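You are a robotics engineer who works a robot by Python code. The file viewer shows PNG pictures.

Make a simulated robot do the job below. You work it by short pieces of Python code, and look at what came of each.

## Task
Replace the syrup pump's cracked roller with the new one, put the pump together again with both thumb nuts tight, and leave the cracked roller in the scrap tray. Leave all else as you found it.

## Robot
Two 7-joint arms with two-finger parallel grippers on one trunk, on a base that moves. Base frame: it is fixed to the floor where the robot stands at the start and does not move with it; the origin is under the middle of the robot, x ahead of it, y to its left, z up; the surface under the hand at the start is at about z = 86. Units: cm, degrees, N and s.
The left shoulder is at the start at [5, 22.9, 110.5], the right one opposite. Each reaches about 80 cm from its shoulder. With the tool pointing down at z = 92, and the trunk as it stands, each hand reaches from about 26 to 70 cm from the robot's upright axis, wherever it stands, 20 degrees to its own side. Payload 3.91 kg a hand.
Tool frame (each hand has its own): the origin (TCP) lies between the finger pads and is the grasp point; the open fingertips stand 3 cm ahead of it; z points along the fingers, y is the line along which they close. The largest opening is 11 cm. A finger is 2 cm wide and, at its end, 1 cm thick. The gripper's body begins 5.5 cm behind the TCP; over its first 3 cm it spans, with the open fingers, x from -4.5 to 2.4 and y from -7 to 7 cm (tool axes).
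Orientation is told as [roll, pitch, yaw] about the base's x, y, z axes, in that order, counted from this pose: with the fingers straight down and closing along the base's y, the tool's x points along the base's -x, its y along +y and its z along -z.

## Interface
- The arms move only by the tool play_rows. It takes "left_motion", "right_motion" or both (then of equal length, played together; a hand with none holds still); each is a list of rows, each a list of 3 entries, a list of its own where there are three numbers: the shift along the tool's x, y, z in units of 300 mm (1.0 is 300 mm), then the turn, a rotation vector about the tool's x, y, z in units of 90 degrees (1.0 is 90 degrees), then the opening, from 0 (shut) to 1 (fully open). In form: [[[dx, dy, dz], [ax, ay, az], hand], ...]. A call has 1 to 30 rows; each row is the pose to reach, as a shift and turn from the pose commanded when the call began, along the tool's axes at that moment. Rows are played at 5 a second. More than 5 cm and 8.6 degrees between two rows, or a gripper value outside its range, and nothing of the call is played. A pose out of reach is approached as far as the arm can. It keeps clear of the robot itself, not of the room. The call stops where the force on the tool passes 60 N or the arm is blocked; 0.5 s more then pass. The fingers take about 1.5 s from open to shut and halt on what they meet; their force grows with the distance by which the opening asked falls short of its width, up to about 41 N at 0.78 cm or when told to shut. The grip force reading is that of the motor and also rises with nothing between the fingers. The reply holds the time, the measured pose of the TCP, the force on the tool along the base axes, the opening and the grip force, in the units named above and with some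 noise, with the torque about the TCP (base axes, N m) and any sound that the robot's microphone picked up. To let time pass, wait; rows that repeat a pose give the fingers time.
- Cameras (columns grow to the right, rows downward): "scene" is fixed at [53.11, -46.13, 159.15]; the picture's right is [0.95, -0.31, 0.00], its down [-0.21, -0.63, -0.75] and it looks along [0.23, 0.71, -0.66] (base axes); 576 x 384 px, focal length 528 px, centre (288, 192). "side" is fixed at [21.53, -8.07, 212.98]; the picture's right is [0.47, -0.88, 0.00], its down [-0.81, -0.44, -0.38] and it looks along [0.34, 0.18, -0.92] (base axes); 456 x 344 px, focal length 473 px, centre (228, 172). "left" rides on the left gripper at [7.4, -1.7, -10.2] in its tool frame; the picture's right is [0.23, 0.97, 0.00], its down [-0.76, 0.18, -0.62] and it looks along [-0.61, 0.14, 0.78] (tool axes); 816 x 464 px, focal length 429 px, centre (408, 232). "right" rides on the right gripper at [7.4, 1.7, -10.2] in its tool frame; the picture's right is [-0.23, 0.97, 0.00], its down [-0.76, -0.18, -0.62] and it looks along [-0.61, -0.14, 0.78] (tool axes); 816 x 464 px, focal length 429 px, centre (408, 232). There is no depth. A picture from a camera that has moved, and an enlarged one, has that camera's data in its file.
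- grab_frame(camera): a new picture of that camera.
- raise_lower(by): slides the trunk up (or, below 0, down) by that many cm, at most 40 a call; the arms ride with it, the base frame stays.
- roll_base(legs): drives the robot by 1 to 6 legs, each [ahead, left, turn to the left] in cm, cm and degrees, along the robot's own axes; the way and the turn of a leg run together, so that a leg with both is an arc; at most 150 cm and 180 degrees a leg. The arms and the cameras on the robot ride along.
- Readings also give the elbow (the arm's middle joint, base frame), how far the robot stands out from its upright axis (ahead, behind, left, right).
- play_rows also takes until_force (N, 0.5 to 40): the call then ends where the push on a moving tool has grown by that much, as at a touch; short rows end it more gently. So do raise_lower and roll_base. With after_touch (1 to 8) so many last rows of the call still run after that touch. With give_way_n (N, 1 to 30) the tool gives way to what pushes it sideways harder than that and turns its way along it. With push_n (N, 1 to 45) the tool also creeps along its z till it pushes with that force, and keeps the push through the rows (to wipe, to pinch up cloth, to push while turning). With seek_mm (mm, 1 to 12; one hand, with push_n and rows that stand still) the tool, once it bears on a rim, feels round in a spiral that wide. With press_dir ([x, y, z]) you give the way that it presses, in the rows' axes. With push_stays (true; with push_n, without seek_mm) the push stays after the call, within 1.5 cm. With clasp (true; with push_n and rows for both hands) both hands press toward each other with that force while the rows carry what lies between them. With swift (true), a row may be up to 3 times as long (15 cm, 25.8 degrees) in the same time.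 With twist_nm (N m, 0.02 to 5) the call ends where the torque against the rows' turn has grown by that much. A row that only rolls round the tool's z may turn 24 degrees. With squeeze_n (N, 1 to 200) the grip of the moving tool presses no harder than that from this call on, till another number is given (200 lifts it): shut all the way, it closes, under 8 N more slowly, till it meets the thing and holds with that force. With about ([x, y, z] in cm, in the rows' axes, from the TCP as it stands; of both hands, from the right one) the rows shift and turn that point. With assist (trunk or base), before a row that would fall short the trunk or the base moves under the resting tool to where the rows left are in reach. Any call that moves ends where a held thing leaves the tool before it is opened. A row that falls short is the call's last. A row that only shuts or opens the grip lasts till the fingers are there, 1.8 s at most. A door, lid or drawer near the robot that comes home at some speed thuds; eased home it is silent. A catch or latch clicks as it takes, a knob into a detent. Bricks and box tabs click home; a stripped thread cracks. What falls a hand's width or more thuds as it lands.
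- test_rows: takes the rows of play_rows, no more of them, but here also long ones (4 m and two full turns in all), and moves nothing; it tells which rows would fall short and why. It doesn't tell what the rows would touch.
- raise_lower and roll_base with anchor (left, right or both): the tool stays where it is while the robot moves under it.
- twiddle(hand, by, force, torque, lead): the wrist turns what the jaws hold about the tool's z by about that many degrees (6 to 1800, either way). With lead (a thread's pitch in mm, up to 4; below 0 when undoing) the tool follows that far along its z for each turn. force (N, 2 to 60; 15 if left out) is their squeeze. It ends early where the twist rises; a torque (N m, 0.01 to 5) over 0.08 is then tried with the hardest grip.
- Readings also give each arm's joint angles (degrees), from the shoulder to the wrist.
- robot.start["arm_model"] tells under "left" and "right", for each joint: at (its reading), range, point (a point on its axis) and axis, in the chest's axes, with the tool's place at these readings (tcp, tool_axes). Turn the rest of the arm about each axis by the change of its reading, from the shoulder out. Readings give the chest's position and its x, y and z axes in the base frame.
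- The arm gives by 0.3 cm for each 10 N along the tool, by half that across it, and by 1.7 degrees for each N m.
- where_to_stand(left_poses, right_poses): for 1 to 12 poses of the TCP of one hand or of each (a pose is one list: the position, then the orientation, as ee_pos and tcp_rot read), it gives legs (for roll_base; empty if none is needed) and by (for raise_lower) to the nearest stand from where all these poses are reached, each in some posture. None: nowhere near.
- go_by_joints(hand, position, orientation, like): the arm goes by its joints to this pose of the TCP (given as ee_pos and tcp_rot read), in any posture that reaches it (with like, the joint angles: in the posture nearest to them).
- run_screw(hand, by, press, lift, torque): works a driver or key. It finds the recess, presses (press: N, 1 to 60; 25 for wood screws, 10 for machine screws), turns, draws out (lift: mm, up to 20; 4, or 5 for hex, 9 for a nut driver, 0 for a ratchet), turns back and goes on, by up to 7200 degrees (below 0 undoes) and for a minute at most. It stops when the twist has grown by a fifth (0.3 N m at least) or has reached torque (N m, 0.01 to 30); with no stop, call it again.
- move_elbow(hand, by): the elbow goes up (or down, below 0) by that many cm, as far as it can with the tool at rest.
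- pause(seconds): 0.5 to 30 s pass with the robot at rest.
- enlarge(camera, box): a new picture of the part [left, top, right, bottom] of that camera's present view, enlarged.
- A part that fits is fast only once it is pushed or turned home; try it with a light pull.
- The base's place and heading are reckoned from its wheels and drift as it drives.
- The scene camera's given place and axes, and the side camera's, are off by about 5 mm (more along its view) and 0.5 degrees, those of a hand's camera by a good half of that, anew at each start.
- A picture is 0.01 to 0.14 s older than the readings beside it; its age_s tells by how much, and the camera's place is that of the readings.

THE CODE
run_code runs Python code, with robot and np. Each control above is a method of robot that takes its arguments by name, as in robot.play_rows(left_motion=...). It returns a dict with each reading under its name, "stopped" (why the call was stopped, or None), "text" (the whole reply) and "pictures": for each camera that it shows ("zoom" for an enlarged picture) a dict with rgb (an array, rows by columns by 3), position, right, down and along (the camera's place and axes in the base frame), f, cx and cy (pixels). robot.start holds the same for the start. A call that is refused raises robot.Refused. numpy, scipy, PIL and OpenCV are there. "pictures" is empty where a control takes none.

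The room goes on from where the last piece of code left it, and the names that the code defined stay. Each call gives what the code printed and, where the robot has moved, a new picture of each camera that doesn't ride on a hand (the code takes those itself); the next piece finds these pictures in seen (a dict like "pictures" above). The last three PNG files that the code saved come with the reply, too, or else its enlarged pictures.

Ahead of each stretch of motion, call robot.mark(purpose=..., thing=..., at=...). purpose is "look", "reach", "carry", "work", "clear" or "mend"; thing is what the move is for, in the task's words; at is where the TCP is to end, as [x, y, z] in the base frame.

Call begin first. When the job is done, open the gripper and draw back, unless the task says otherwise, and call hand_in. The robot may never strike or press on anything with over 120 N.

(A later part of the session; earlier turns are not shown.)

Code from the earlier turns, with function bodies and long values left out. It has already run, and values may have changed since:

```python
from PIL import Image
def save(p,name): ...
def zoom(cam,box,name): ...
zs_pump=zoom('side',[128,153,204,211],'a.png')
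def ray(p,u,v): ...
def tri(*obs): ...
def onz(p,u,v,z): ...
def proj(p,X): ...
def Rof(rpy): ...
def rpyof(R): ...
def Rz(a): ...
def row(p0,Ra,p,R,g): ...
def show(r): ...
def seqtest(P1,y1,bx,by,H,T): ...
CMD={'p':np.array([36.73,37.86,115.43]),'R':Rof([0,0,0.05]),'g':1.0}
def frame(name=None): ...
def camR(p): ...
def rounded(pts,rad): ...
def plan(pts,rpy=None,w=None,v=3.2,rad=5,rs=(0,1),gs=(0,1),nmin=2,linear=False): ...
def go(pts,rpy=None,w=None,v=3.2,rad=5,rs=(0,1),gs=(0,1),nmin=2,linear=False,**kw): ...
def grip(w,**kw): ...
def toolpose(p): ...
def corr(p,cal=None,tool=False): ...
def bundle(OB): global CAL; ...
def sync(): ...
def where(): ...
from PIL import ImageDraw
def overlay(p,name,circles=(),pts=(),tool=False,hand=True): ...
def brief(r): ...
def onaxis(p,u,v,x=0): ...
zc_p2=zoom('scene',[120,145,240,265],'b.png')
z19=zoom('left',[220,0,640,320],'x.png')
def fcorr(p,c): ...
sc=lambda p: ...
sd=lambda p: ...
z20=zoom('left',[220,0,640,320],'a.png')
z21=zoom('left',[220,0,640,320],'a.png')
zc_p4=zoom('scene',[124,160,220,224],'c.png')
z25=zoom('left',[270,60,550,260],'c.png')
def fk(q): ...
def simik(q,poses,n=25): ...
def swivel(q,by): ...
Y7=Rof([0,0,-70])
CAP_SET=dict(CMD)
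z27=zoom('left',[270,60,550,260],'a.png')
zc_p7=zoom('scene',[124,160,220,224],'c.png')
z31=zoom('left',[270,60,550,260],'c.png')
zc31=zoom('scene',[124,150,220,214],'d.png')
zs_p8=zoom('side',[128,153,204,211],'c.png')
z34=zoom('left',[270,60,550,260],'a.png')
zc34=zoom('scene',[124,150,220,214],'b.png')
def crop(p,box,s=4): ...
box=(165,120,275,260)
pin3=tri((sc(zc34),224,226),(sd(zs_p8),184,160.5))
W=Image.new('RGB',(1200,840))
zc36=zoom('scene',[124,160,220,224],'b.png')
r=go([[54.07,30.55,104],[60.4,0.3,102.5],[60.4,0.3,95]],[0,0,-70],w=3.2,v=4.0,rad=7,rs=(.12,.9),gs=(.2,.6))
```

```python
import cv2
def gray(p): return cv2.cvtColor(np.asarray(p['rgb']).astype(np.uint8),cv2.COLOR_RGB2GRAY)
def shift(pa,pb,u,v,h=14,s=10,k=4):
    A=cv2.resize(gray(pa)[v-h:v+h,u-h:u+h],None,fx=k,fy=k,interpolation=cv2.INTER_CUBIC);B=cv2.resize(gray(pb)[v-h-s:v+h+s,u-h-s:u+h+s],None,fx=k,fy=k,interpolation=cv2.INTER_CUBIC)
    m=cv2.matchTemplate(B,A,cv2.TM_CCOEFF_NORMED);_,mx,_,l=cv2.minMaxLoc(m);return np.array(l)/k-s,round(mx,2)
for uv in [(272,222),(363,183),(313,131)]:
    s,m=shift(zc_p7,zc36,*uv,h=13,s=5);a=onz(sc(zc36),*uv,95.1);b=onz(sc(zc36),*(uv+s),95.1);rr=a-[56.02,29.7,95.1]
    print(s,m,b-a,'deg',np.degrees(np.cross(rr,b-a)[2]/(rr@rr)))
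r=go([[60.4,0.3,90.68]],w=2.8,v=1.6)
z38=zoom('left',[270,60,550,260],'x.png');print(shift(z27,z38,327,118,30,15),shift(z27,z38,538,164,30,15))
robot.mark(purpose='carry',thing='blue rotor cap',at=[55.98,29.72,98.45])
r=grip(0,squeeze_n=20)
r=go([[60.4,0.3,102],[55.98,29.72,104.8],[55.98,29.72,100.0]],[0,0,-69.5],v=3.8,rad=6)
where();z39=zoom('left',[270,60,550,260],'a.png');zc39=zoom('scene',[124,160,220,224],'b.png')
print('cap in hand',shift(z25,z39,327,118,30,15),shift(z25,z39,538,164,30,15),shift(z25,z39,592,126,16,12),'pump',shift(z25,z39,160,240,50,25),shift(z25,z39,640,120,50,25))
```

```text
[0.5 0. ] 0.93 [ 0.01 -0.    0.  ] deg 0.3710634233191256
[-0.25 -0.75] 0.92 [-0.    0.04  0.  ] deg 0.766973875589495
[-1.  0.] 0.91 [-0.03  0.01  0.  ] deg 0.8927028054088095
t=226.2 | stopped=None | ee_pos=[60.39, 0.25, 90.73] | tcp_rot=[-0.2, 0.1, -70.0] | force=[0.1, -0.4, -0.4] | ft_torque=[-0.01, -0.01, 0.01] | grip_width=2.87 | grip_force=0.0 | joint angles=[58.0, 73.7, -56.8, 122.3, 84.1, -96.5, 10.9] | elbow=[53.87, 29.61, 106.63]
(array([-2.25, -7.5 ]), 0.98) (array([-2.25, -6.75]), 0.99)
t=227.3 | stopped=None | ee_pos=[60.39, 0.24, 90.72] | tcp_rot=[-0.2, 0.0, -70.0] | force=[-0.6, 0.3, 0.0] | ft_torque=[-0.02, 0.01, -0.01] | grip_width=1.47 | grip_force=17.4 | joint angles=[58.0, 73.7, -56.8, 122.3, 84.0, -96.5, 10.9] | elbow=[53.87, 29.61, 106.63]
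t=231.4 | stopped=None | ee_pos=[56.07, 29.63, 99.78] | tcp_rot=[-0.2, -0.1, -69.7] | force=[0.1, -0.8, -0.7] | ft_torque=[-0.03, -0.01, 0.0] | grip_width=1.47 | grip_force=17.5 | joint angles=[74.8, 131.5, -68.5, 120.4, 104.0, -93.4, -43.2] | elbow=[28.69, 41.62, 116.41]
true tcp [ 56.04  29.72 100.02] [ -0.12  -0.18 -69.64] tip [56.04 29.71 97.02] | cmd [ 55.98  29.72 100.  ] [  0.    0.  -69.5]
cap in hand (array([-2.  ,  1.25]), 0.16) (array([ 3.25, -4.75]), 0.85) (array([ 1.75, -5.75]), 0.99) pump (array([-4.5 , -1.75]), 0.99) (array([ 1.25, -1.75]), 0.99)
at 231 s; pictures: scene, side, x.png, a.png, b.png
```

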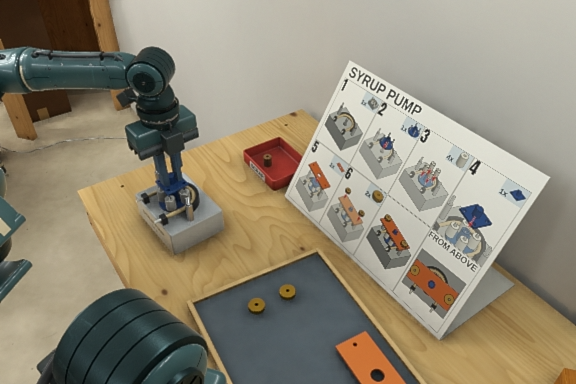

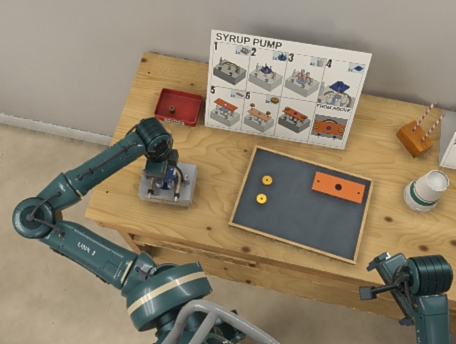

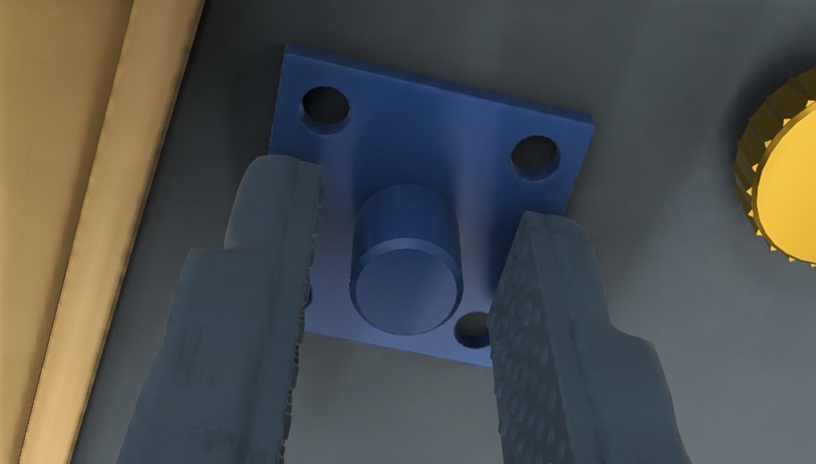

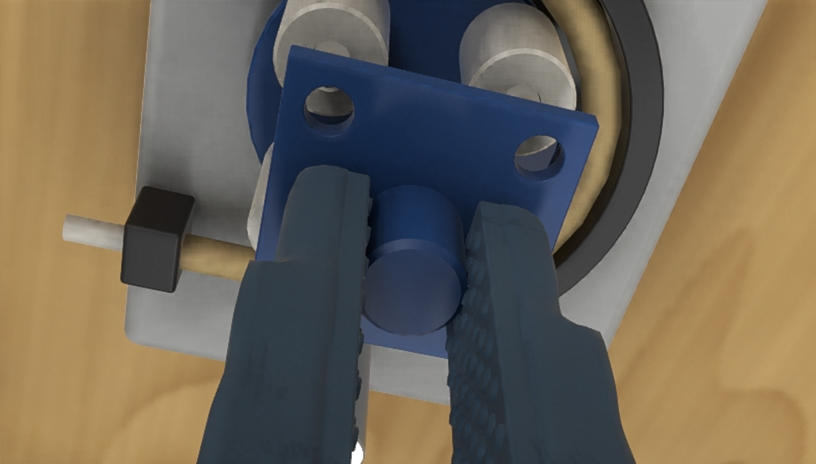

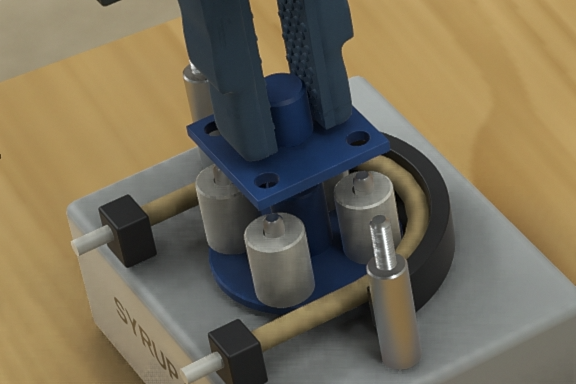

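```python
for uv,uv2 in [((272,218.5),(266,180.5)),((362,177),(358,139))]:
    print(onz(sc(zc_p4),*uv,95.1),[onz(sc(zc39),*uv2,z) for z in (96.5,96.6)])
r=go([[55.96,29.67,99.6],[55.96,29.67,98.05]],v=.3,rad=.2,linear=True,until_force=4)
where();z40=zoom('left',[270,60,550,260],'a.png');zc40=zoom('scene',[124,160,220,224],'b.png')
print(shift(zc_p4,zc40,268,236,14,8),shift(zc_p4,zc40,384,182,12,8))
```

```text
[55.11 27.74 95.1 ] [array([55.15, 27.88, 96.5 ]), array([55.15, 27.76, 96.6 ])]
[58.03 28.79 95.1 ] [array([58.11, 28.93, 96.5 ]), array([58.1 , 28.81, 96.6 ])]
t=233.3 | stopped=stopped in row 7 (left hand): the force on the tool changed by as much as was asked; the commanded pose now lies on the row's line, as far along as the tool got | ee_pos=[55.92, 29.8, 98.45] | tcp_rot=[-0.2, -0.1, -69.7] | force=[-0.1, -1.1, 1.2] | ft_torque=[-0.03, 0.0, 0.01] | grip_width=1.47 | grip_force=17.9 | joint angles=[74.8, 131.8, -71.3, 121.3, 102.6, -90.8, -43.2] | elbow=[27.8, 41.35, 116.5]
true tcp [55.94 29.67 98.49] [ -0.19  -0.13 -69.67] tip [55.94 29.66 95.49] | cmd [55.96 29.67 98.05] [  0.    0.  -69.5]
(array([ 0.5 , -0.25]), 0.94) (array([-0.75, -1.25]), 0.94)
at 233 s; pictures: scene, side, a.png, b.png
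```

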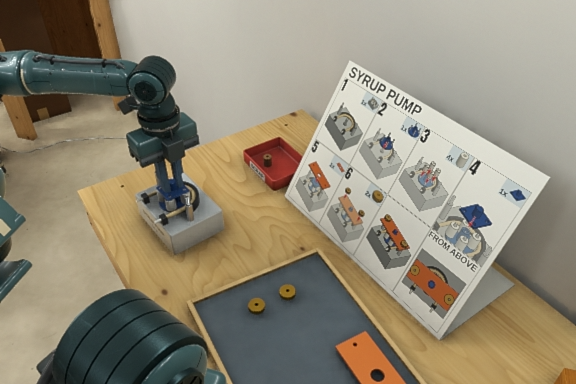

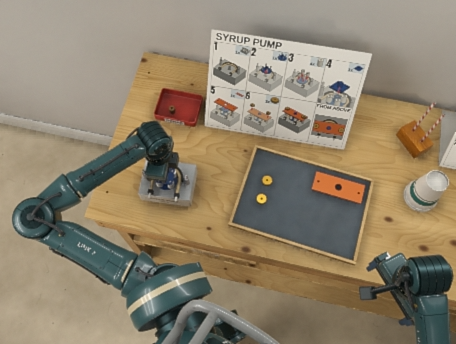

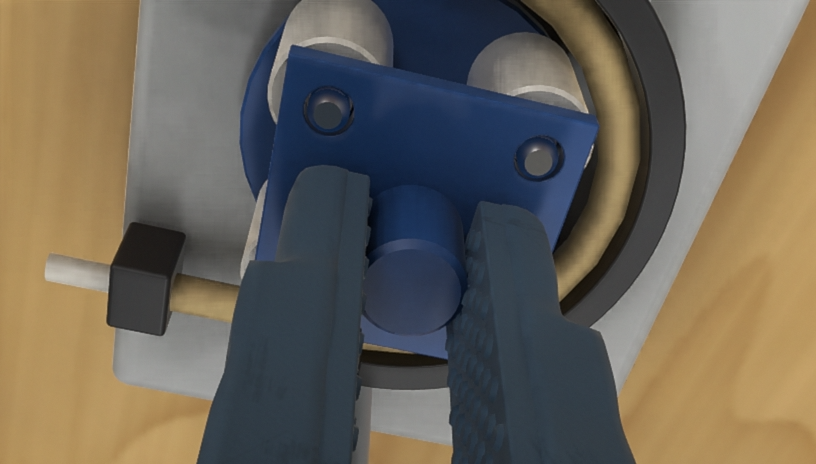

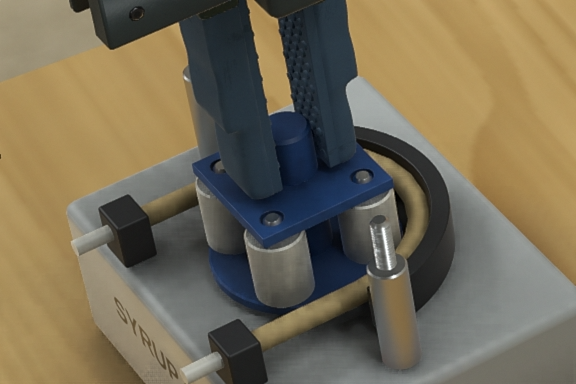

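```python
CMD['p']=np.array([55.96,29.67,98.52])
robot.mark(purpose='clear',thing='blue rotor cap',at=[55.96,29.67,102])
r=grip(3.0)
robot.mark(purpose='reach',thing='orange cover plate',at=[78.2,-12.75,90.35])
r=go([[55.96,29.67,104.5],[78.2,-12.75,100],[78.2,-12.75,93]],[0,0,-79.9],w=7.0,v=4.2,rad=7,rs=(.1,.9),gs=(.12,.6))
where();z41=zoom('left',[220,0,640,320],'a.png');zs41=zoom('side',[128,153,204,211],'b.png')
print('plate centre hole, tool: was',onz(corr(z21,tool=True),380,258.5,2.13))
```

```text
t=233.9 | stopped=None | ee_pos=[55.92, 29.8, 98.45] | tcp_rot=[-0.2, -0.1, -69.7] | force=[-0.7, -0.7, 1.3] | ft_torque=[-0.01, 0.02, 0.0] | grip_width=2.98 | grip_force=0.0 | joint angles=[74.8, 131.8, -71.3, 121.3, 102.6, -90.8, -43.2] | elbow=[27.8, 41.35, 116.5]
t=238.8 | stopped=None | ee_pos=[78.25, -12.75, 92.98] | tcp_rot=[0.0, 0.1, -80.0] | force=[-0.3, 0.2, 0.0] | ft_torque=[-0.04, 0.03, 0.01] | grip_width=7.09 | grip_force=0.1 | joint angles=[82.6, 38.8, -73.6, 61.9, 79.2, -97.6, -23.3] | elbow=[60.54, 11.15, 108.42]
true tcp [ 78.23 -12.89  92.93] [ -0.04   0.12 -80.09] tip [ 78.22 -12.88  89.93] | cmd [ 78.2  -12.75  93.  ] [  0.    0.  -79.9]
plate centre hole, tool: was [ 0.03 -0.02  2.13]
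at 239 s; pictures: scene, side, a.png, b.png
```

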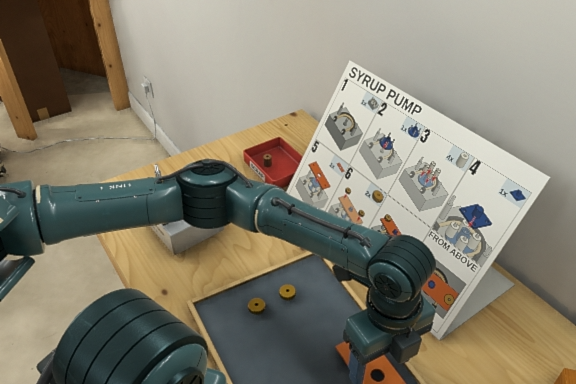

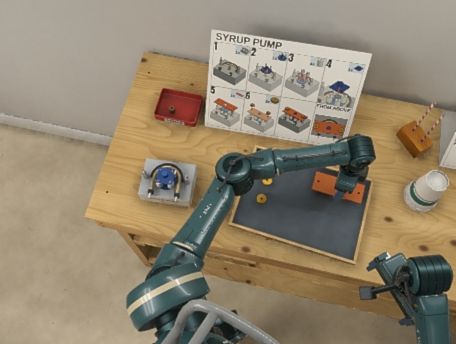

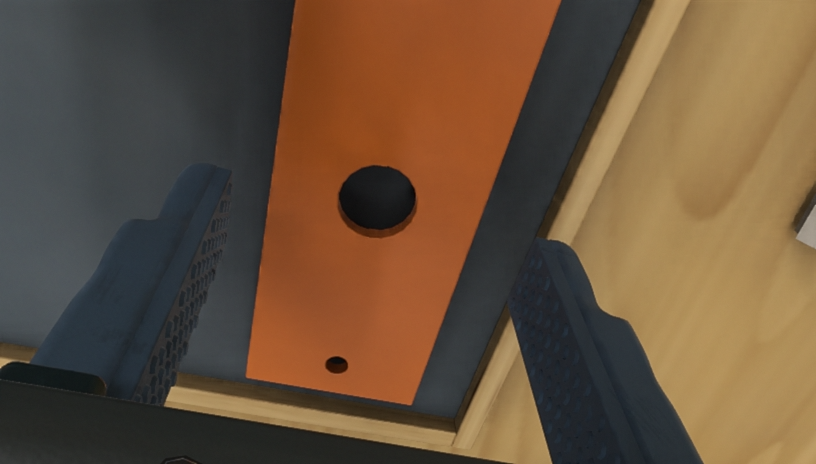

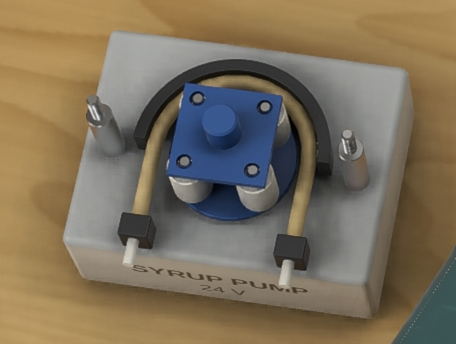

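```python
e=onz(corr(z41,tool=True),377.5,201.5,2.13+2.66);print(e)
d=CMD['R']@np.array([e[0]-.03,e[1]+.02,0])*.6;tgt=CMD['p']+d;tgt[2]=90.32;print(tgt)
r=go([tgt],w=6.6,v=1.2)
z42=zoom('left',[220,0,640,320],'x.png');print(shift(z21,z42,380,258,55,15),shift(z21,z42,333,425,12,10))
robot.mark(purpose='carry',thing='orange cover plate',at=[56.02,29.68,98.0])
r=grip(0,squeeze_n=20);z43=zoom('left',[220,0,640,320],'x.png');print(shift(z20,z43,380,258,55,15),shift(z20,z43,333,425,12,10))
r=go([[tgt[0],tgt[1],101.5],[56.02,29.68,104.5],[56.02,29.68,100.4]],[0,0,-70.3],v=4.0,rad=6,rs=(.1,.9))
where();z44=zoom('left',[220,0,640,320],'a.png');zc44=zoom('scene',[124,146,232,218],'b.png')
print('pump vs lift-off',shift(z19,z44,240,22,14,7),shift(z19,z44,112,308,20,15),shift(z19,z44,762,335,20,15),shift(z19,z44,182,221,10,8))
```

```text
[ 0.12 -0.11  4.79]
[ 78.14 -12.7   90.32]
t=239.9 | stopped=None | ee_pos=[78.06, -12.68, 90.28] | tcp_rot=[0.0, 0.1, -80.0] | force=[-1.3, 0.3, -0.1] | ft_torque=[0.0, -0.03, 0.02] | grip_width=6.79 | grip_force=0.2 | joint angles=[79.7, 39.1, -73.7, 62.4, 78.3, -94.9, -23.2] | elbow=[60.06, 11.06, 107.29]
(array([ 2.5, -2. ]), 1.0) (array([ 2.5 , -1.25]), 0.98)
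t=241.1 | stopped=None | ee_pos=[78.06, -12.69, 90.28] | tcp_rot=[0.0, 0.1, -80.0] | force=[-0.2, 0.4, -0.4] | ft_torque=[0.02, 0.03, -0.02] | grip_width=5.51 | grip_force=17.9 | joint angles=[79.7, 39.1, -73.7, 62.4, 78.3, -94.9, -23.2] | elbow=[60.06, 11.06, 107.29]
(array([ 0.5 , -2.25]), 1.0) (array([ 0.25, -1.25]), 0.98)
t=246.3 | stopped=None | ee_pos=[55.92, 29.74, 100.34] | tcp_rot=[-0.4, 0.0, -70.5] | force=[-0.1, -0.7, -0.2] | ft_torque=[0.02, 0.03, -0.03] | grip_width=5.51 | grip_force=18.0 | joint angles=[73.9, 131.6, -67.3, 120.3, 104.6, -93.8, -44.0] | elbow=[28.39, 41.57, 116.76]
true tcp [ 55.93  29.52 100.33] [ -0.2   -0.   -70.48] tip [55.92 29.52 97.33] | cmd [ 56.02  29.68 100.4 ] [  0.    0.  -70.3]
pump vs lift-off (array([1.25, 3.  ]), 1.0) (array([-0.75,  1.25]), 0.96) (array([4.25, 4.75]), 0.99) (array([-2.,  0.]), 0.89)
at 246 s; pictures: scene, side, x.png, a.png, b.png
```

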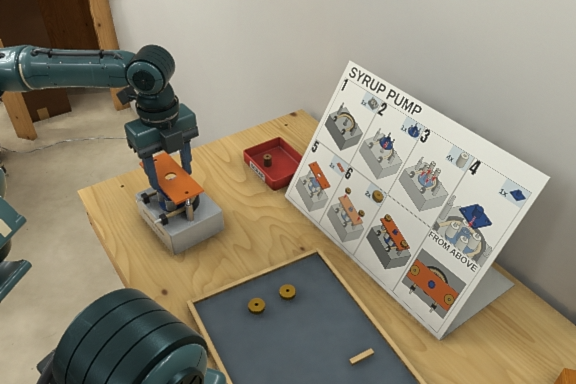

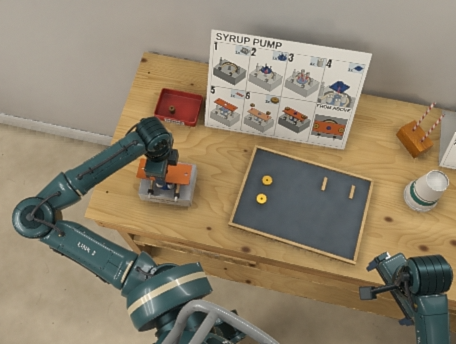

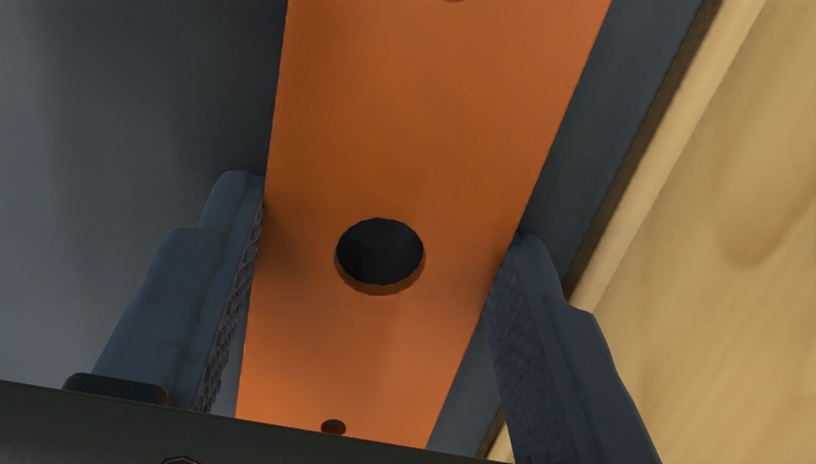

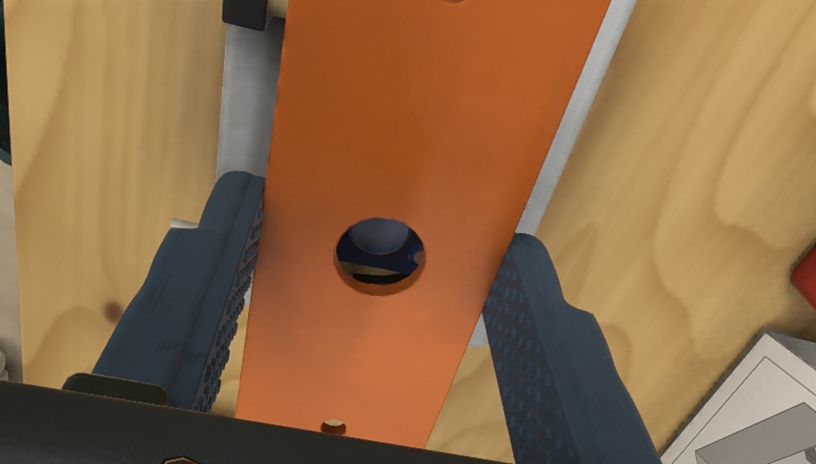

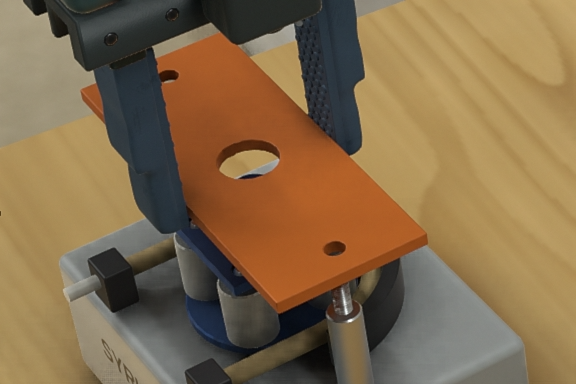

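```python
zs44=zoom('side',[128,153,204,211],'x.png');zc44b=zoom('scene',[120,145,240,265],'x.png')
W=Image.new('RGB',(1200,1100))
for i,(a,b) in enumerate(((zc_p2,zs_pump),(zc44b,zs44))):
    W.paste(crop(a,(260,110,380,230),5),(600*i,0));W.paste(crop(b,(290,60,410,226),3),(600*i,600))
W.save('a.png')
print('knob seen through hole (tool):',[onz(corr(z44,tool=True),379,254,h) for h in (3.45,3.55)],'at lift-off',[onz(corr(z19,tool=True),378,251,h) for h in (3.5,3.6)])
```

```text
knob seen through hole (tool): [array([-0.62,  0.12,  3.45]), array([-0.68,  0.13,  3.55])] at lift-off [array([-0.57,  0.08,  3.5 ]), array([-0.63,  0.09,  3.6 ])]
at 246 s; pictures: x.png, a.png
```

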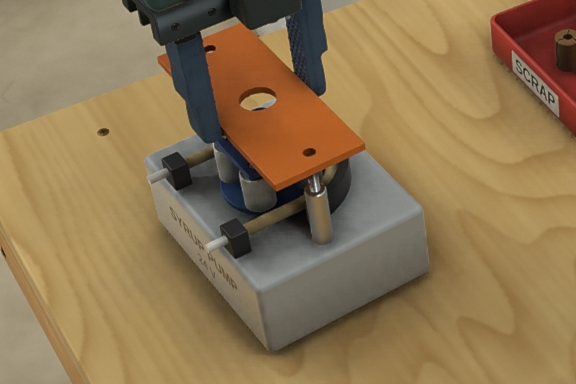

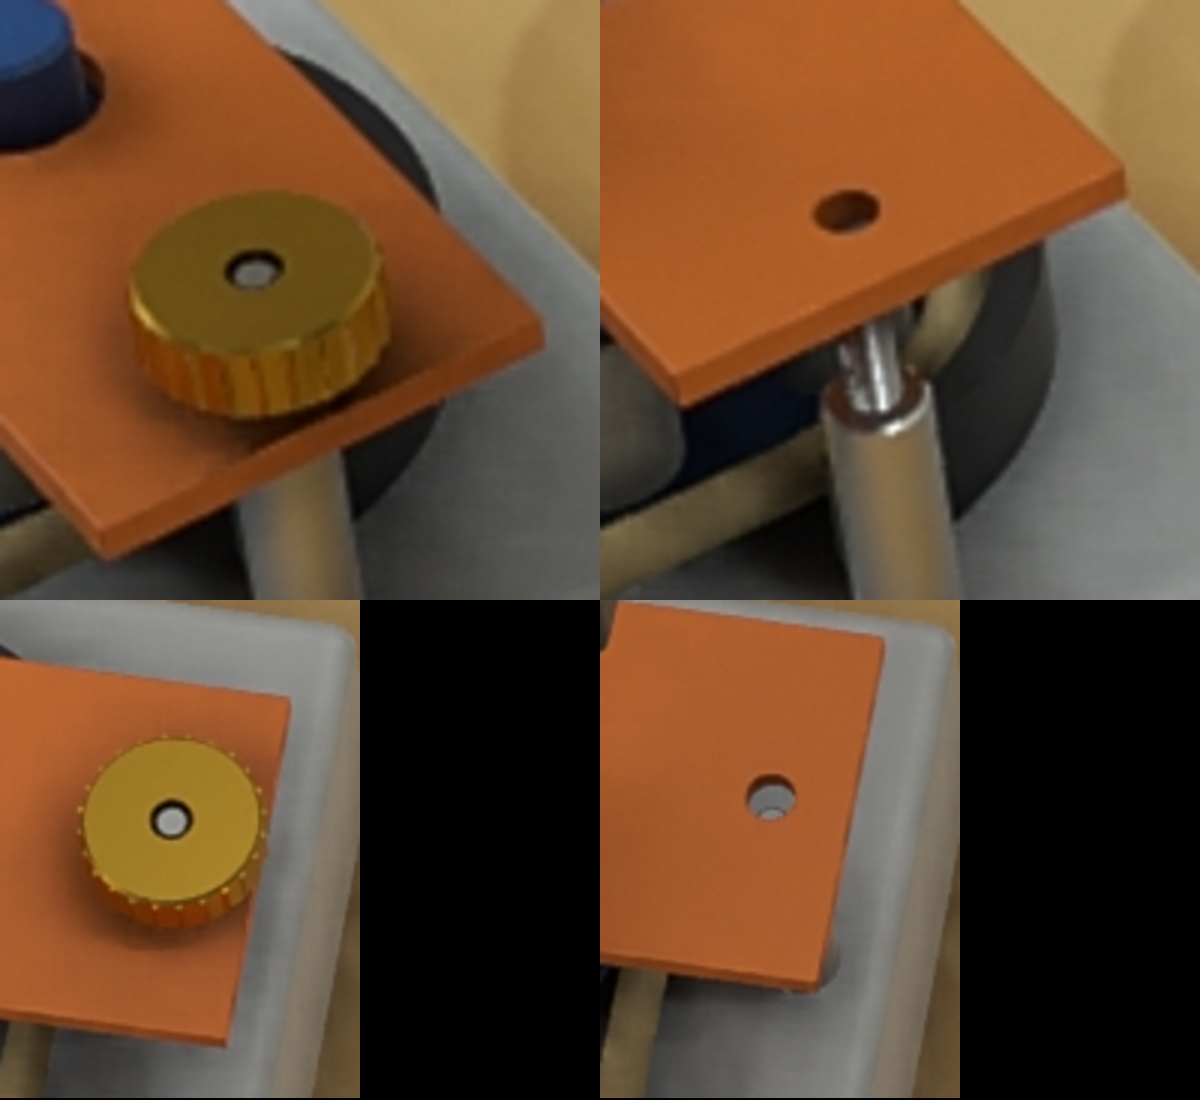

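```python
def T2(a,b): return tri((sc(zc_p2),260+a[0]/5,110+a[1]/5),(sd(zs_pump),290+b[0]/3,60+b[1]/3))[0]
print('hole-stud',T2((246,211),(171,197))-T2((254,270),(171.5,219)))
print('BR',T2((521,166),(285,37))-T2((540,317),(291,98)))
print('FR',T2((77,376),(221,383))-T2((100,529),(228,440)))
```

```text
hole-stud [ 0.01 -0.07  0.92]
BR [ 0.02 -0.07  2.3 ]
FR [ 0.05 -0.05  2.28]
at 246 s; pictures: none, as the robot has not moved
```

```python
r=go([[56.01,29.71,100.0],[56.01,29.71,97.6]],v=.32,rad=.2,linear=True,until_force=5)
where();z45=zoom('left',[220,0,640,320],'a.png');zc45=zoom('scene',[120,145,240,265],'b.png')
print(shift(zc_p2,zc45,281,214,10,8),shift(zc_p2,zc45,362,176,10,8))
```

```text
t=248.8 | stopped=stopped in row 9 (left hand): the force on the tool changed by as much as was asked; the commanded pose now lies on the row's line, as far along as the tool got | ee_pos=[55.88, 29.71, 98.09] | tcp_rot=[-0.3, 0.0, -70.4] | force=[-0.7, 0.1, 0.1] | ft_torque=[-0.05, 0.0, -0.05] | grip_width=5.51 | grip_force=18.0 | joint angles=[73.8, 131.8, -71.7, 121.4, 102.4, -89.8, -44.0] | elbow=[28.32, 41.2, 116.69]
true tcp [55.99 29.64 98.07] [ -0.2    0.1  -70.45] tip [55.98 29.64 95.07] | cmd [56.01 29.71 97.6 ] [  0.    0.  -70.3]
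(array([ 1.25, -0.25]), 0.97) (array([1.5, 0. ]), 0.86)
at 249 s; pictures: scene, side, a.png, b.png
```

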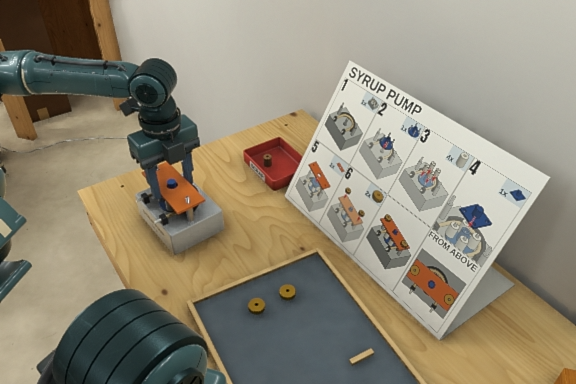

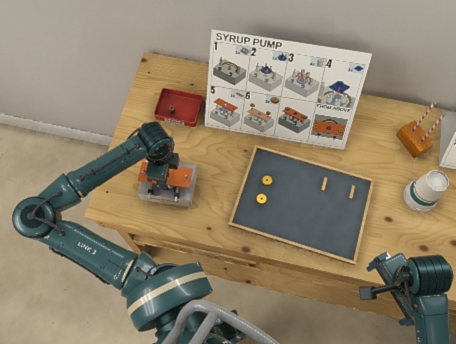

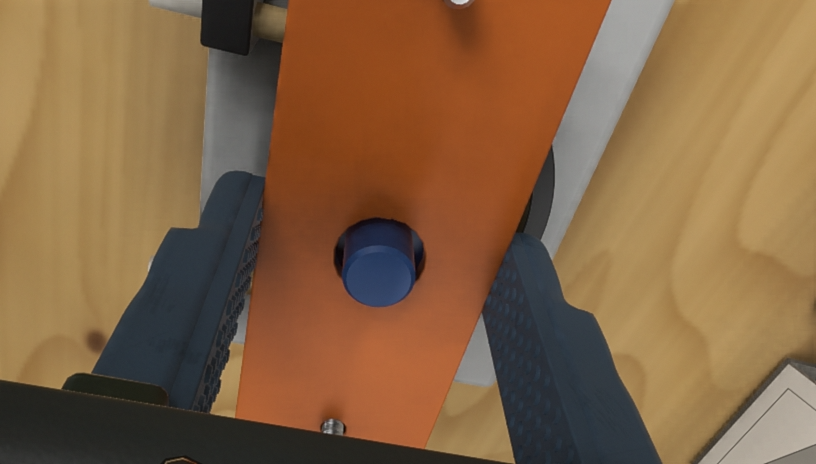

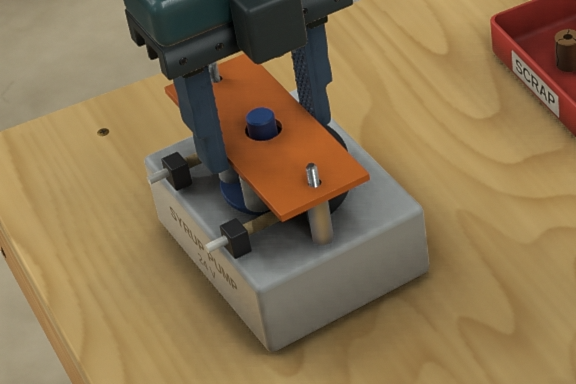

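```python
Y15=Rof([0,0,-15])
sim=simik(r['left_joint angles'],[([56,29.7,103],Y7),([64.8,4.75,99],Y15),([64.8,4.75,94.5],Y15),([64.8,4.75,90.2],Y15)]);print(sim)
CMD['p']=np.array([56.01,29.71,98.12])
robot.mark(purpose='clear',thing='orange cover plate',at=[56.01,29.71,102])
r=grip(6.8)
hz=94.5 if sim[2][1][2]>106 else 99
robot.mark(purpose='reach',thing='right thumb nut',at=[64.8,4.75,90.35])
r=go([[56.01,29.71,104.5],[64.8,4.75,101],[64.8,4.75,hz]],[0,0,-15],w=4.2,v=4.0,rad=6,rs=(.15,.9),gs=(.25,.8))
where();z46=zoom('left',[290,40,520,195],'a.png')
print(simik(r['left_joint angles'],[([64.8,4.75,90.2],Y15)]))
```

```text
[(array([ 72.76, 131.27, -60.91, 118.6 , 107.69, -98.24, -43.38]), array([ 28.69,  41.27, 117.1 ])), (array([  60.68,   76.13,  -42.1 ,  113.56,   91.44, -110.35,   54.94]), array([ 53.28,  30.47, 107.52])), (array([  54.73,   78.27,  -44.95,  115.07,   88.2 , -102.21,   54.02]), array([ 52.43,  31.42, 107.22])), (array([ 49.7 ,  79.  , -47.98, 115.31,  84.53, -95.04,  53.49]), array([ 51.98,  31.84, 106.75]))]
t=249.4 | stopped=None | ee_pos=[55.87, 29.7, 98.09] | tcp_rot=[0.2, -0.4, -70.6] | force=[-0.2, 0.2, 0.0] | ft_torque=[-0.03, -0.02, 0.02] | grip_width=6.82 | grip_force=0.0 | joint angles=[74.1, 132.1, -71.9, 121.7, 102.3, -89.3, -44.2] | elbow=[28.05, 41.35, 116.9]
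t=252.9 | stopped=None | ee_pos=[64.82, 4.6, 94.35] | tcp_rot=[0.1, 0.0, -14.9] | force=[-0.4, -0.4, 0.1] | ft_torque=[0.0, -0.03, 0.02] | grip_width=4.15 | grip_force=0.1 | joint angles=[50.3, 77.3, -40.7, 115.0, 86.7, -102.8, 54.0] | elbow=[52.37, 31.27, 106.75]
true tcp [64.86  4.6  94.22] [  0.23  -0.12 -14.78] tip [64.87  4.61 91.22] | cmd [64.8   4.75 94.5 ] [  0.   0. -15.]
[(array([ 45.59,  78.2 , -43.18, 115.31,  83.81, -96.21,  53.37]), array([ 51.95,  31.76, 106.17]))]
at 253 s; pictures: scene, side, a.png
```

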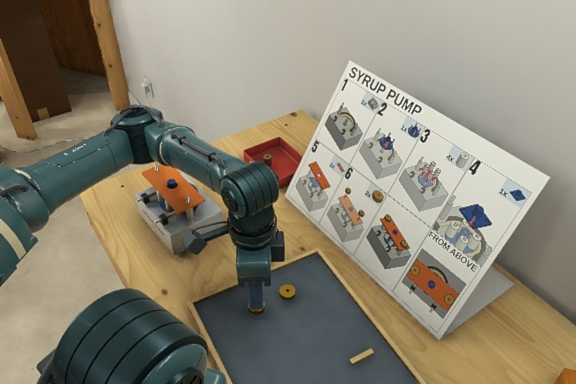

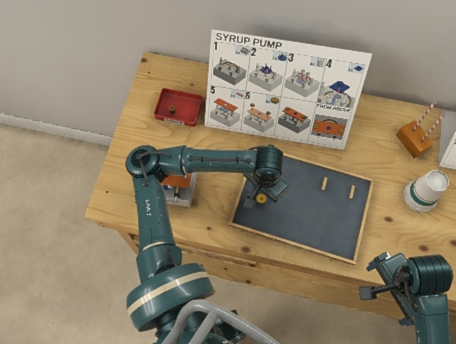

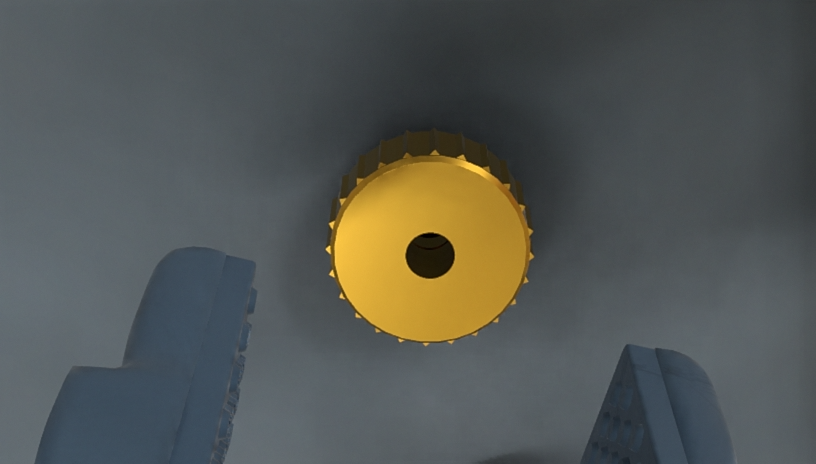

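```python
e=onz(corr(z46,tool=True),430,255.5,6.19);print(e)
d=CMD['R']@np.array([e[0],e[1],0]);print(d)
tgt=CMD['p']+d*.6;tgt[2]=90.42
r=go([tgt],w=3.8,v=1.5)
where();z47=zoom('left',[290,60,520,215],'a.png')
def hole(p,u,v,h=48):
    g=np.asarray(p['rgb']).astype(float)[v-h:v+h,u-h:u+h,1];g=cv2.GaussianBlur(g,(3,3),0)
    ring=np.median(np.r_[g[0],g[-1],g[:,0],g[:,-1]]);m=(g<ring*.72).astype(np.uint8)
    cs,_=cv2.findContours(m,cv2.RETR_EXTERNAL,cv2.CHAIN_APPROX_NONE);c=cv2.convexHull(max(cs,key=cv2.contourArea))
    (a,b),ax,_=cv2.fitEllipse(c);return a+u-h,b+v-h,ax
u,v,ax=hole(z47,424,350);print(u,v,ax,onz(corr(z47,tool=True),u,v,2.18))
```

```text
[0.07 0.04 6.19]
[-0.06  0.06  0.  ]
t=254.1 | stopped=None | ee_pos=[64.52, 4.93, 90.24] | tcp_rot=[0.1, 0.0, -14.9] | force=[-0.2, 0.4, -0.2] | ft_torque=[0.04, -0.03, 0.0] | grip_width=3.8 | grip_force=0.2 | joint angles=[44.9, 78.6, -43.1, 115.5, 83.5, -95.6, 53.4] | elbow=[51.48, 31.73, 106.39]
true tcp [64.74  4.81 90.19] [  0.15   0.03 -14.87] tip [64.74  4.81 87.19] | cmd [64.77  4.79 90.42] [  0.   0. -15.]
414.5370559692383 363.01891708374023 (51.667057037353516, 60.16719055175781) [-0.13 -0.1   2.18]
at 254 s; pictures: scene, side, a.png
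```

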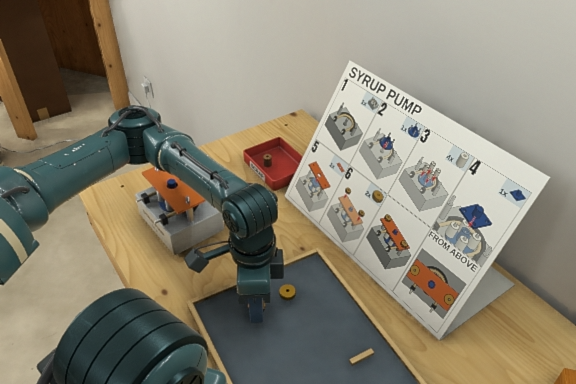

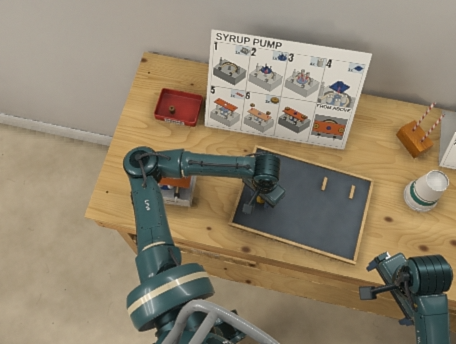

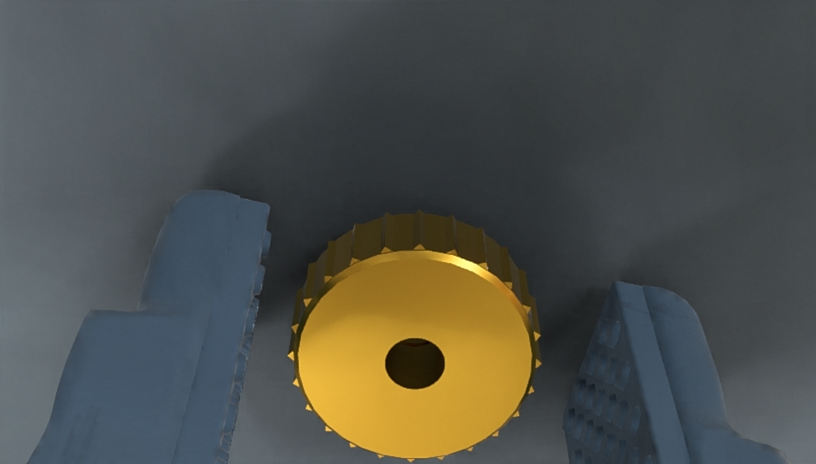

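```python
robot.mark(purpose='carry',thing='right thumb nut',at=[57.92,24.3,100.0])
r=grip(0,squeeze_n=15);pp=CMD['p'].copy()
r=go([[pp[0],pp[1],103.5],[57.92,24.3,105],[57.92,24.3,102.7]],[0,0,-15],v=3.4,rad=6)
where();z48=zoom('left',[290,60,520,215],'a.png');zc48=zoom('scene',[136,150,232,214],'b.png');zs48=zoom('side',[148,143,224,201],'c.png')
u,v,ax=hole(z48,424,360);print(u,v,ax,onz(corr(z48,tool=True),u,v,2.08))
```

```text
t=255.8 | stopped=None | ee_pos=[64.52, 4.93, 90.25] | tcp_rot=[0.1, 0.0, -14.9] | force=[-0.5, -1.2, 0.5] | ft_torque=[-0.02, 0.0, -0.01] | grip_width=2.65 | grip_force=12.4 | joint angles=[44.9, 78.6, -43.2, 115.5, 83.5, -95.6, 53.4] | elbow=[51.48, 31.73, 106.39]
t=259.3 | stopped=None | ee_pos=[57.79, 24.41, 102.38] | tcp_rot=[0.1, 0.0, -14.9] | force=[-0.4, -0.1, 0.6] | ft_torque=[0.02, -0.02, 0.01] | grip_width=2.65 | grip_force=11.9 | joint angles=[66.9, 124.2, -56.4, 121.5, 108.1, -95.0, 22.1] | elbow=[33.0, 40.69, 118.28]
true tcp [ 57.9   24.28 102.45] [  0.22  -0.08 -14.87] tip [57.9  24.29 99.45] | cmd [ 57.92  24.3  102.7 ] [  0.   0. -15.]
423.4159049987793 365.66551208496094 (51.01858139038086, 59.802913665771484) [-0.09 -0.01  2.08]
at 259 s; pictures: scene, side, a.png, b.png, c.png
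```

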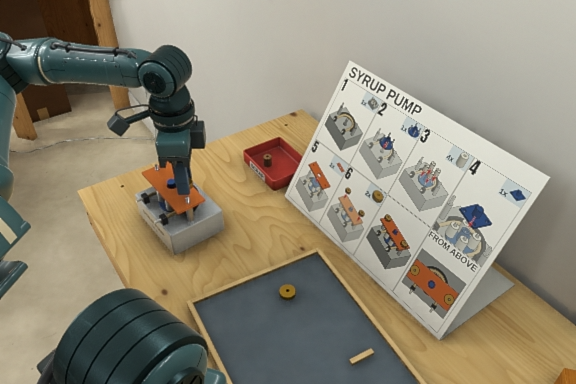

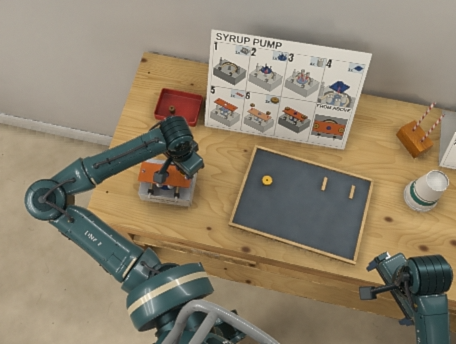

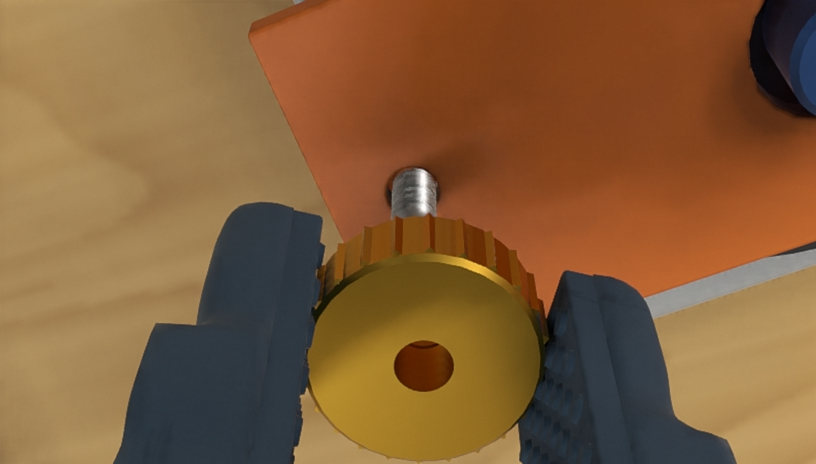

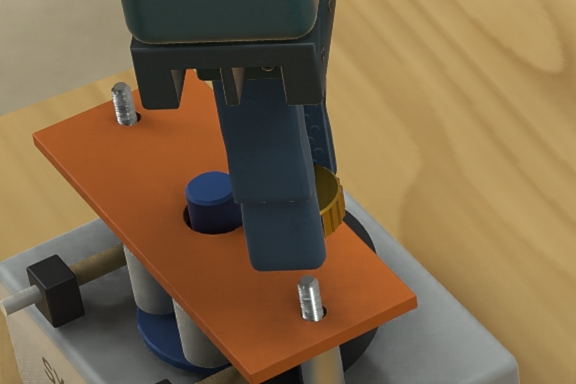

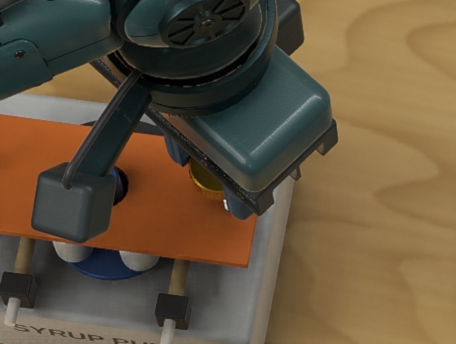

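```python
print('stud in tool',[onz(corr(z48,tool=True),414,188.5,h) for h in (6.5,6.6)])
SR=onz(sc(zc48),308,280.5,97.17);SL=onz(sc(zc48),120.5,86,97.17);print(SR,SL)
def axis_overlay(p,S,box,name,rad=1.4,s=5):
    im=crop(p,box,s);d=ImageDraw.Draw(im);c=sc(p)
    w=S-c['position'];n=np.array([w[1],-w[0],0]);n/=np.linalg.norm(n)
    for dx in (-rad,-.3,.3,rad):
        Q=(proj(c,np.array([S+n*dx+[0,0,-1.5],S+n*dx+[0,0,4]]))-box[:2]+.5)*s;d.line([tuple(q) for q in Q],fill='lime')
    im.save(name)
axis_overlay(zc48,SR,(230,150,370,330),'a.png')
axis_overlay(zc_p2,SR,(270,130,350,210),'b.png',s=8)
```

```text
stud in tool [array([-0.02, -0.16,  6.5 ]), array([-0.06, -0.15,  6.6 ])]
[58.03 24.26 97.17] [54.07 35.18 97.17]
at 259 s; pictures: a.png, b.png
```

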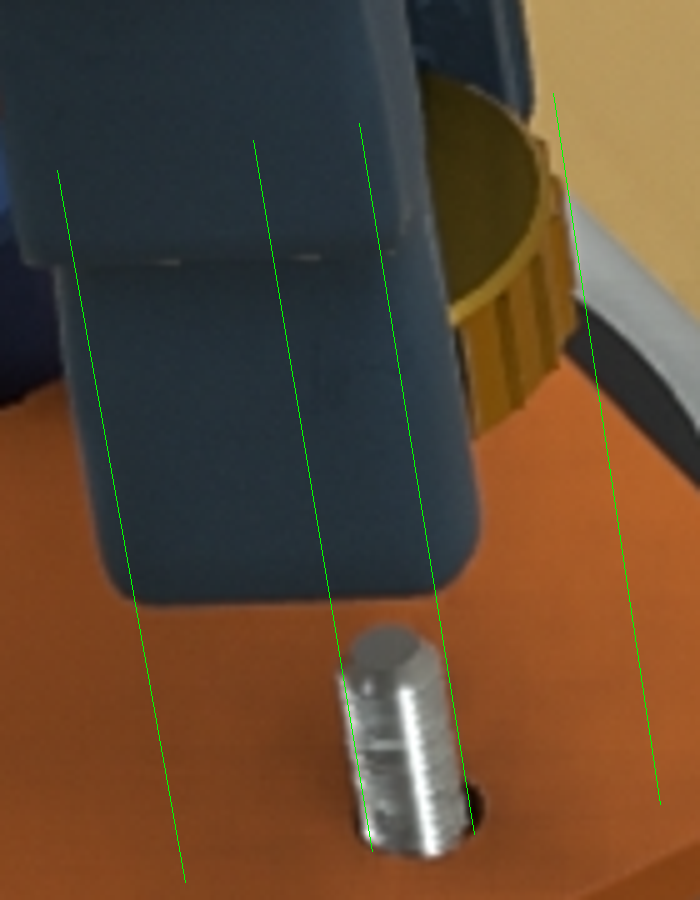

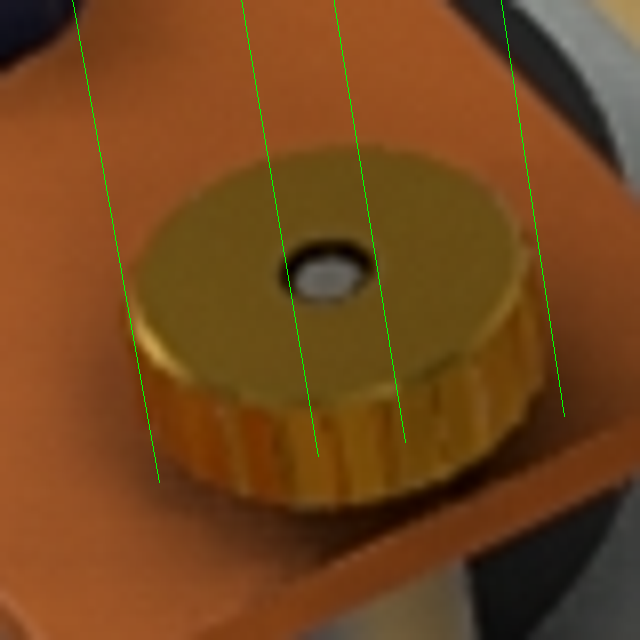

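```python
r=go([[57.92,24.18,102.1],[57.92,24.18,99.6]],v=.35,rad=.2,linear=True,until_force=3.5)
where();z49=zoom('left',[290,60,520,215],'a.png');zc49=zoom('scene',[136,150,232,214],'b.png')
axis_overlay(zc49,SR,(230,190,380,370),'b.png')
```

```text
t=261.8 | stopped=stopped in row 9 (left hand): the force on the tool changed by as much as was asked; the commanded pose now lies on the row's line, as far along as the tool got | ee_pos=[57.78, 24.25, 99.68] | tcp_rot=[0.2, 0.0, -14.9] | force=[-0.9, 0.6, 0.5] | ft_torque=[0.03, -0.01, -0.03] | grip_width=2.6 | grip_force=11.7 | joint angles=[66.4, 124.6, -61.6, 123.4, 105.4, -89.9, 22.3] | elbow=[32.64, 40.86, 118.3]
true tcp [57.88 24.27 99.72] [  0.24  -0.07 -14.84] tip [57.88 24.28 96.72] | cmd [57.92 24.18 99.6 ] [  0.   0. -15.]
at 262 s; pictures: scene, side, a.png, b.png
```

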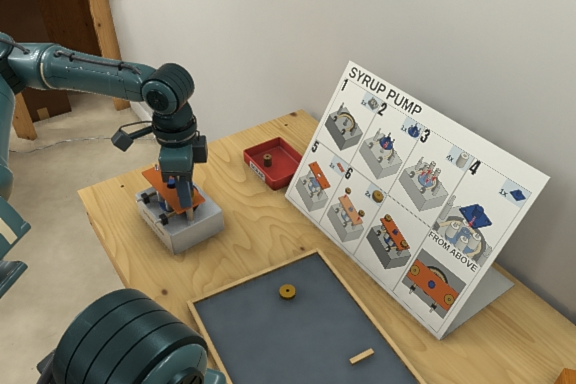

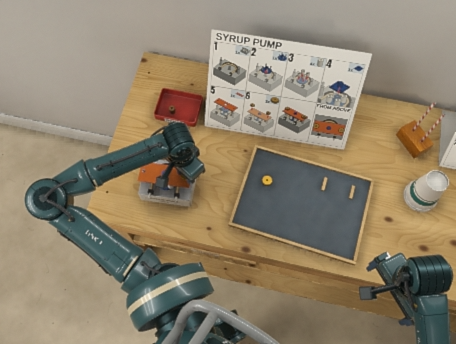

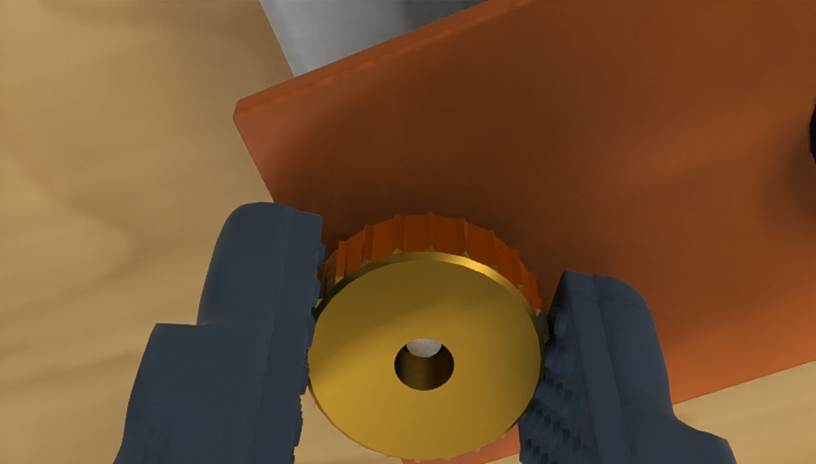

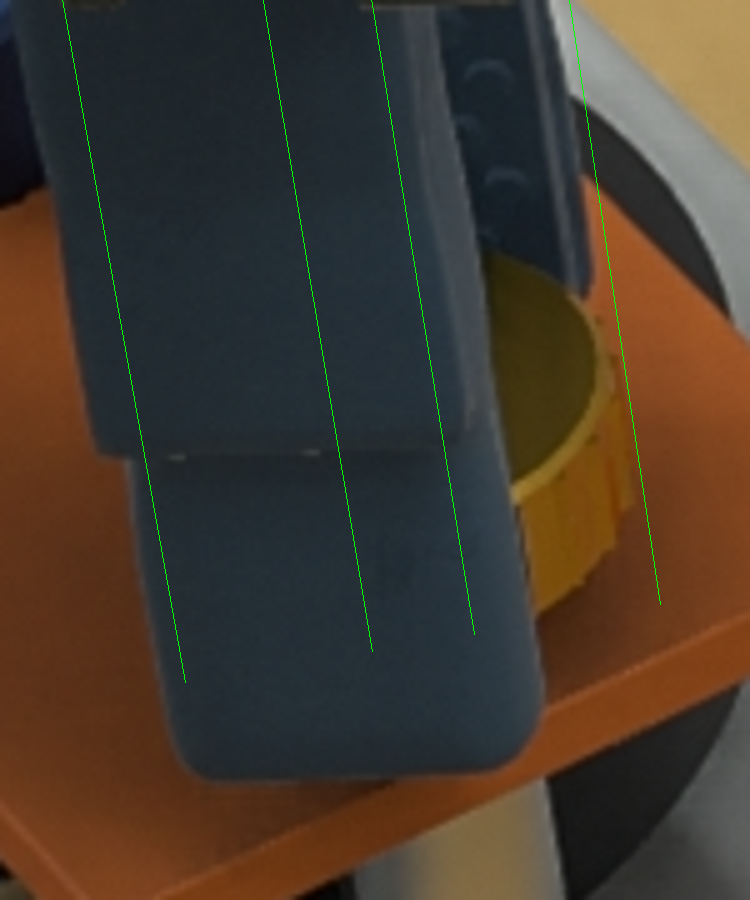

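```python
robot.mark(purpose='work',thing='right thumb nut',at=[57.92,24.25,99.3])
r=robot.twiddle(hand='left',by=1800,force=15,torque=0.5,lead=1.0);brief(r)
where();z50=zoom('left',[290,60,520,215],'a.png');zc50=zoom('scene',[120,145,240,265],'b.png')
print(shift(zc_p2,zc50,272,335,20,8),shift(zc_p2,zc50,420,265,16,8))
```

```text
t=339.4 | stopped=the twist at the wrist rose to the torque asked for | ee_pos=[57.87, 24.26, 99.31] | tcp_rot=[-0.3, 0.2, -37.6] | force=[-0.2, -0.1, -0.5] | ft_torque=[-0.01, 0.0, -0.05] | grip_width=4.13 | grip_force=0.1 | joint angles=[45.8, 132.3, -54.8, 123.2, 113.9, -74.8, -5.7] | elbow=[31.93, 38.11, 125.37]
['fingers rolled: 1519.0', 'strokes: 13', 'stopped: the twist at the wrist rose to the torque asked for'] [-0.12, -0.24, -0.24]
true tcp [58.06 24.21 99.31] [ -0.06   0.08 -37.55] tip [58.06 24.21 96.31] | cmd [57.92 24.18 99.6 ] [  0.   0. -15.]
(array([-0.25,  0.25]), 0.99) (array([ 0.  , -0.25]), 0.96)
at 339 s; pictures: scene, side, a.png, b.png
```

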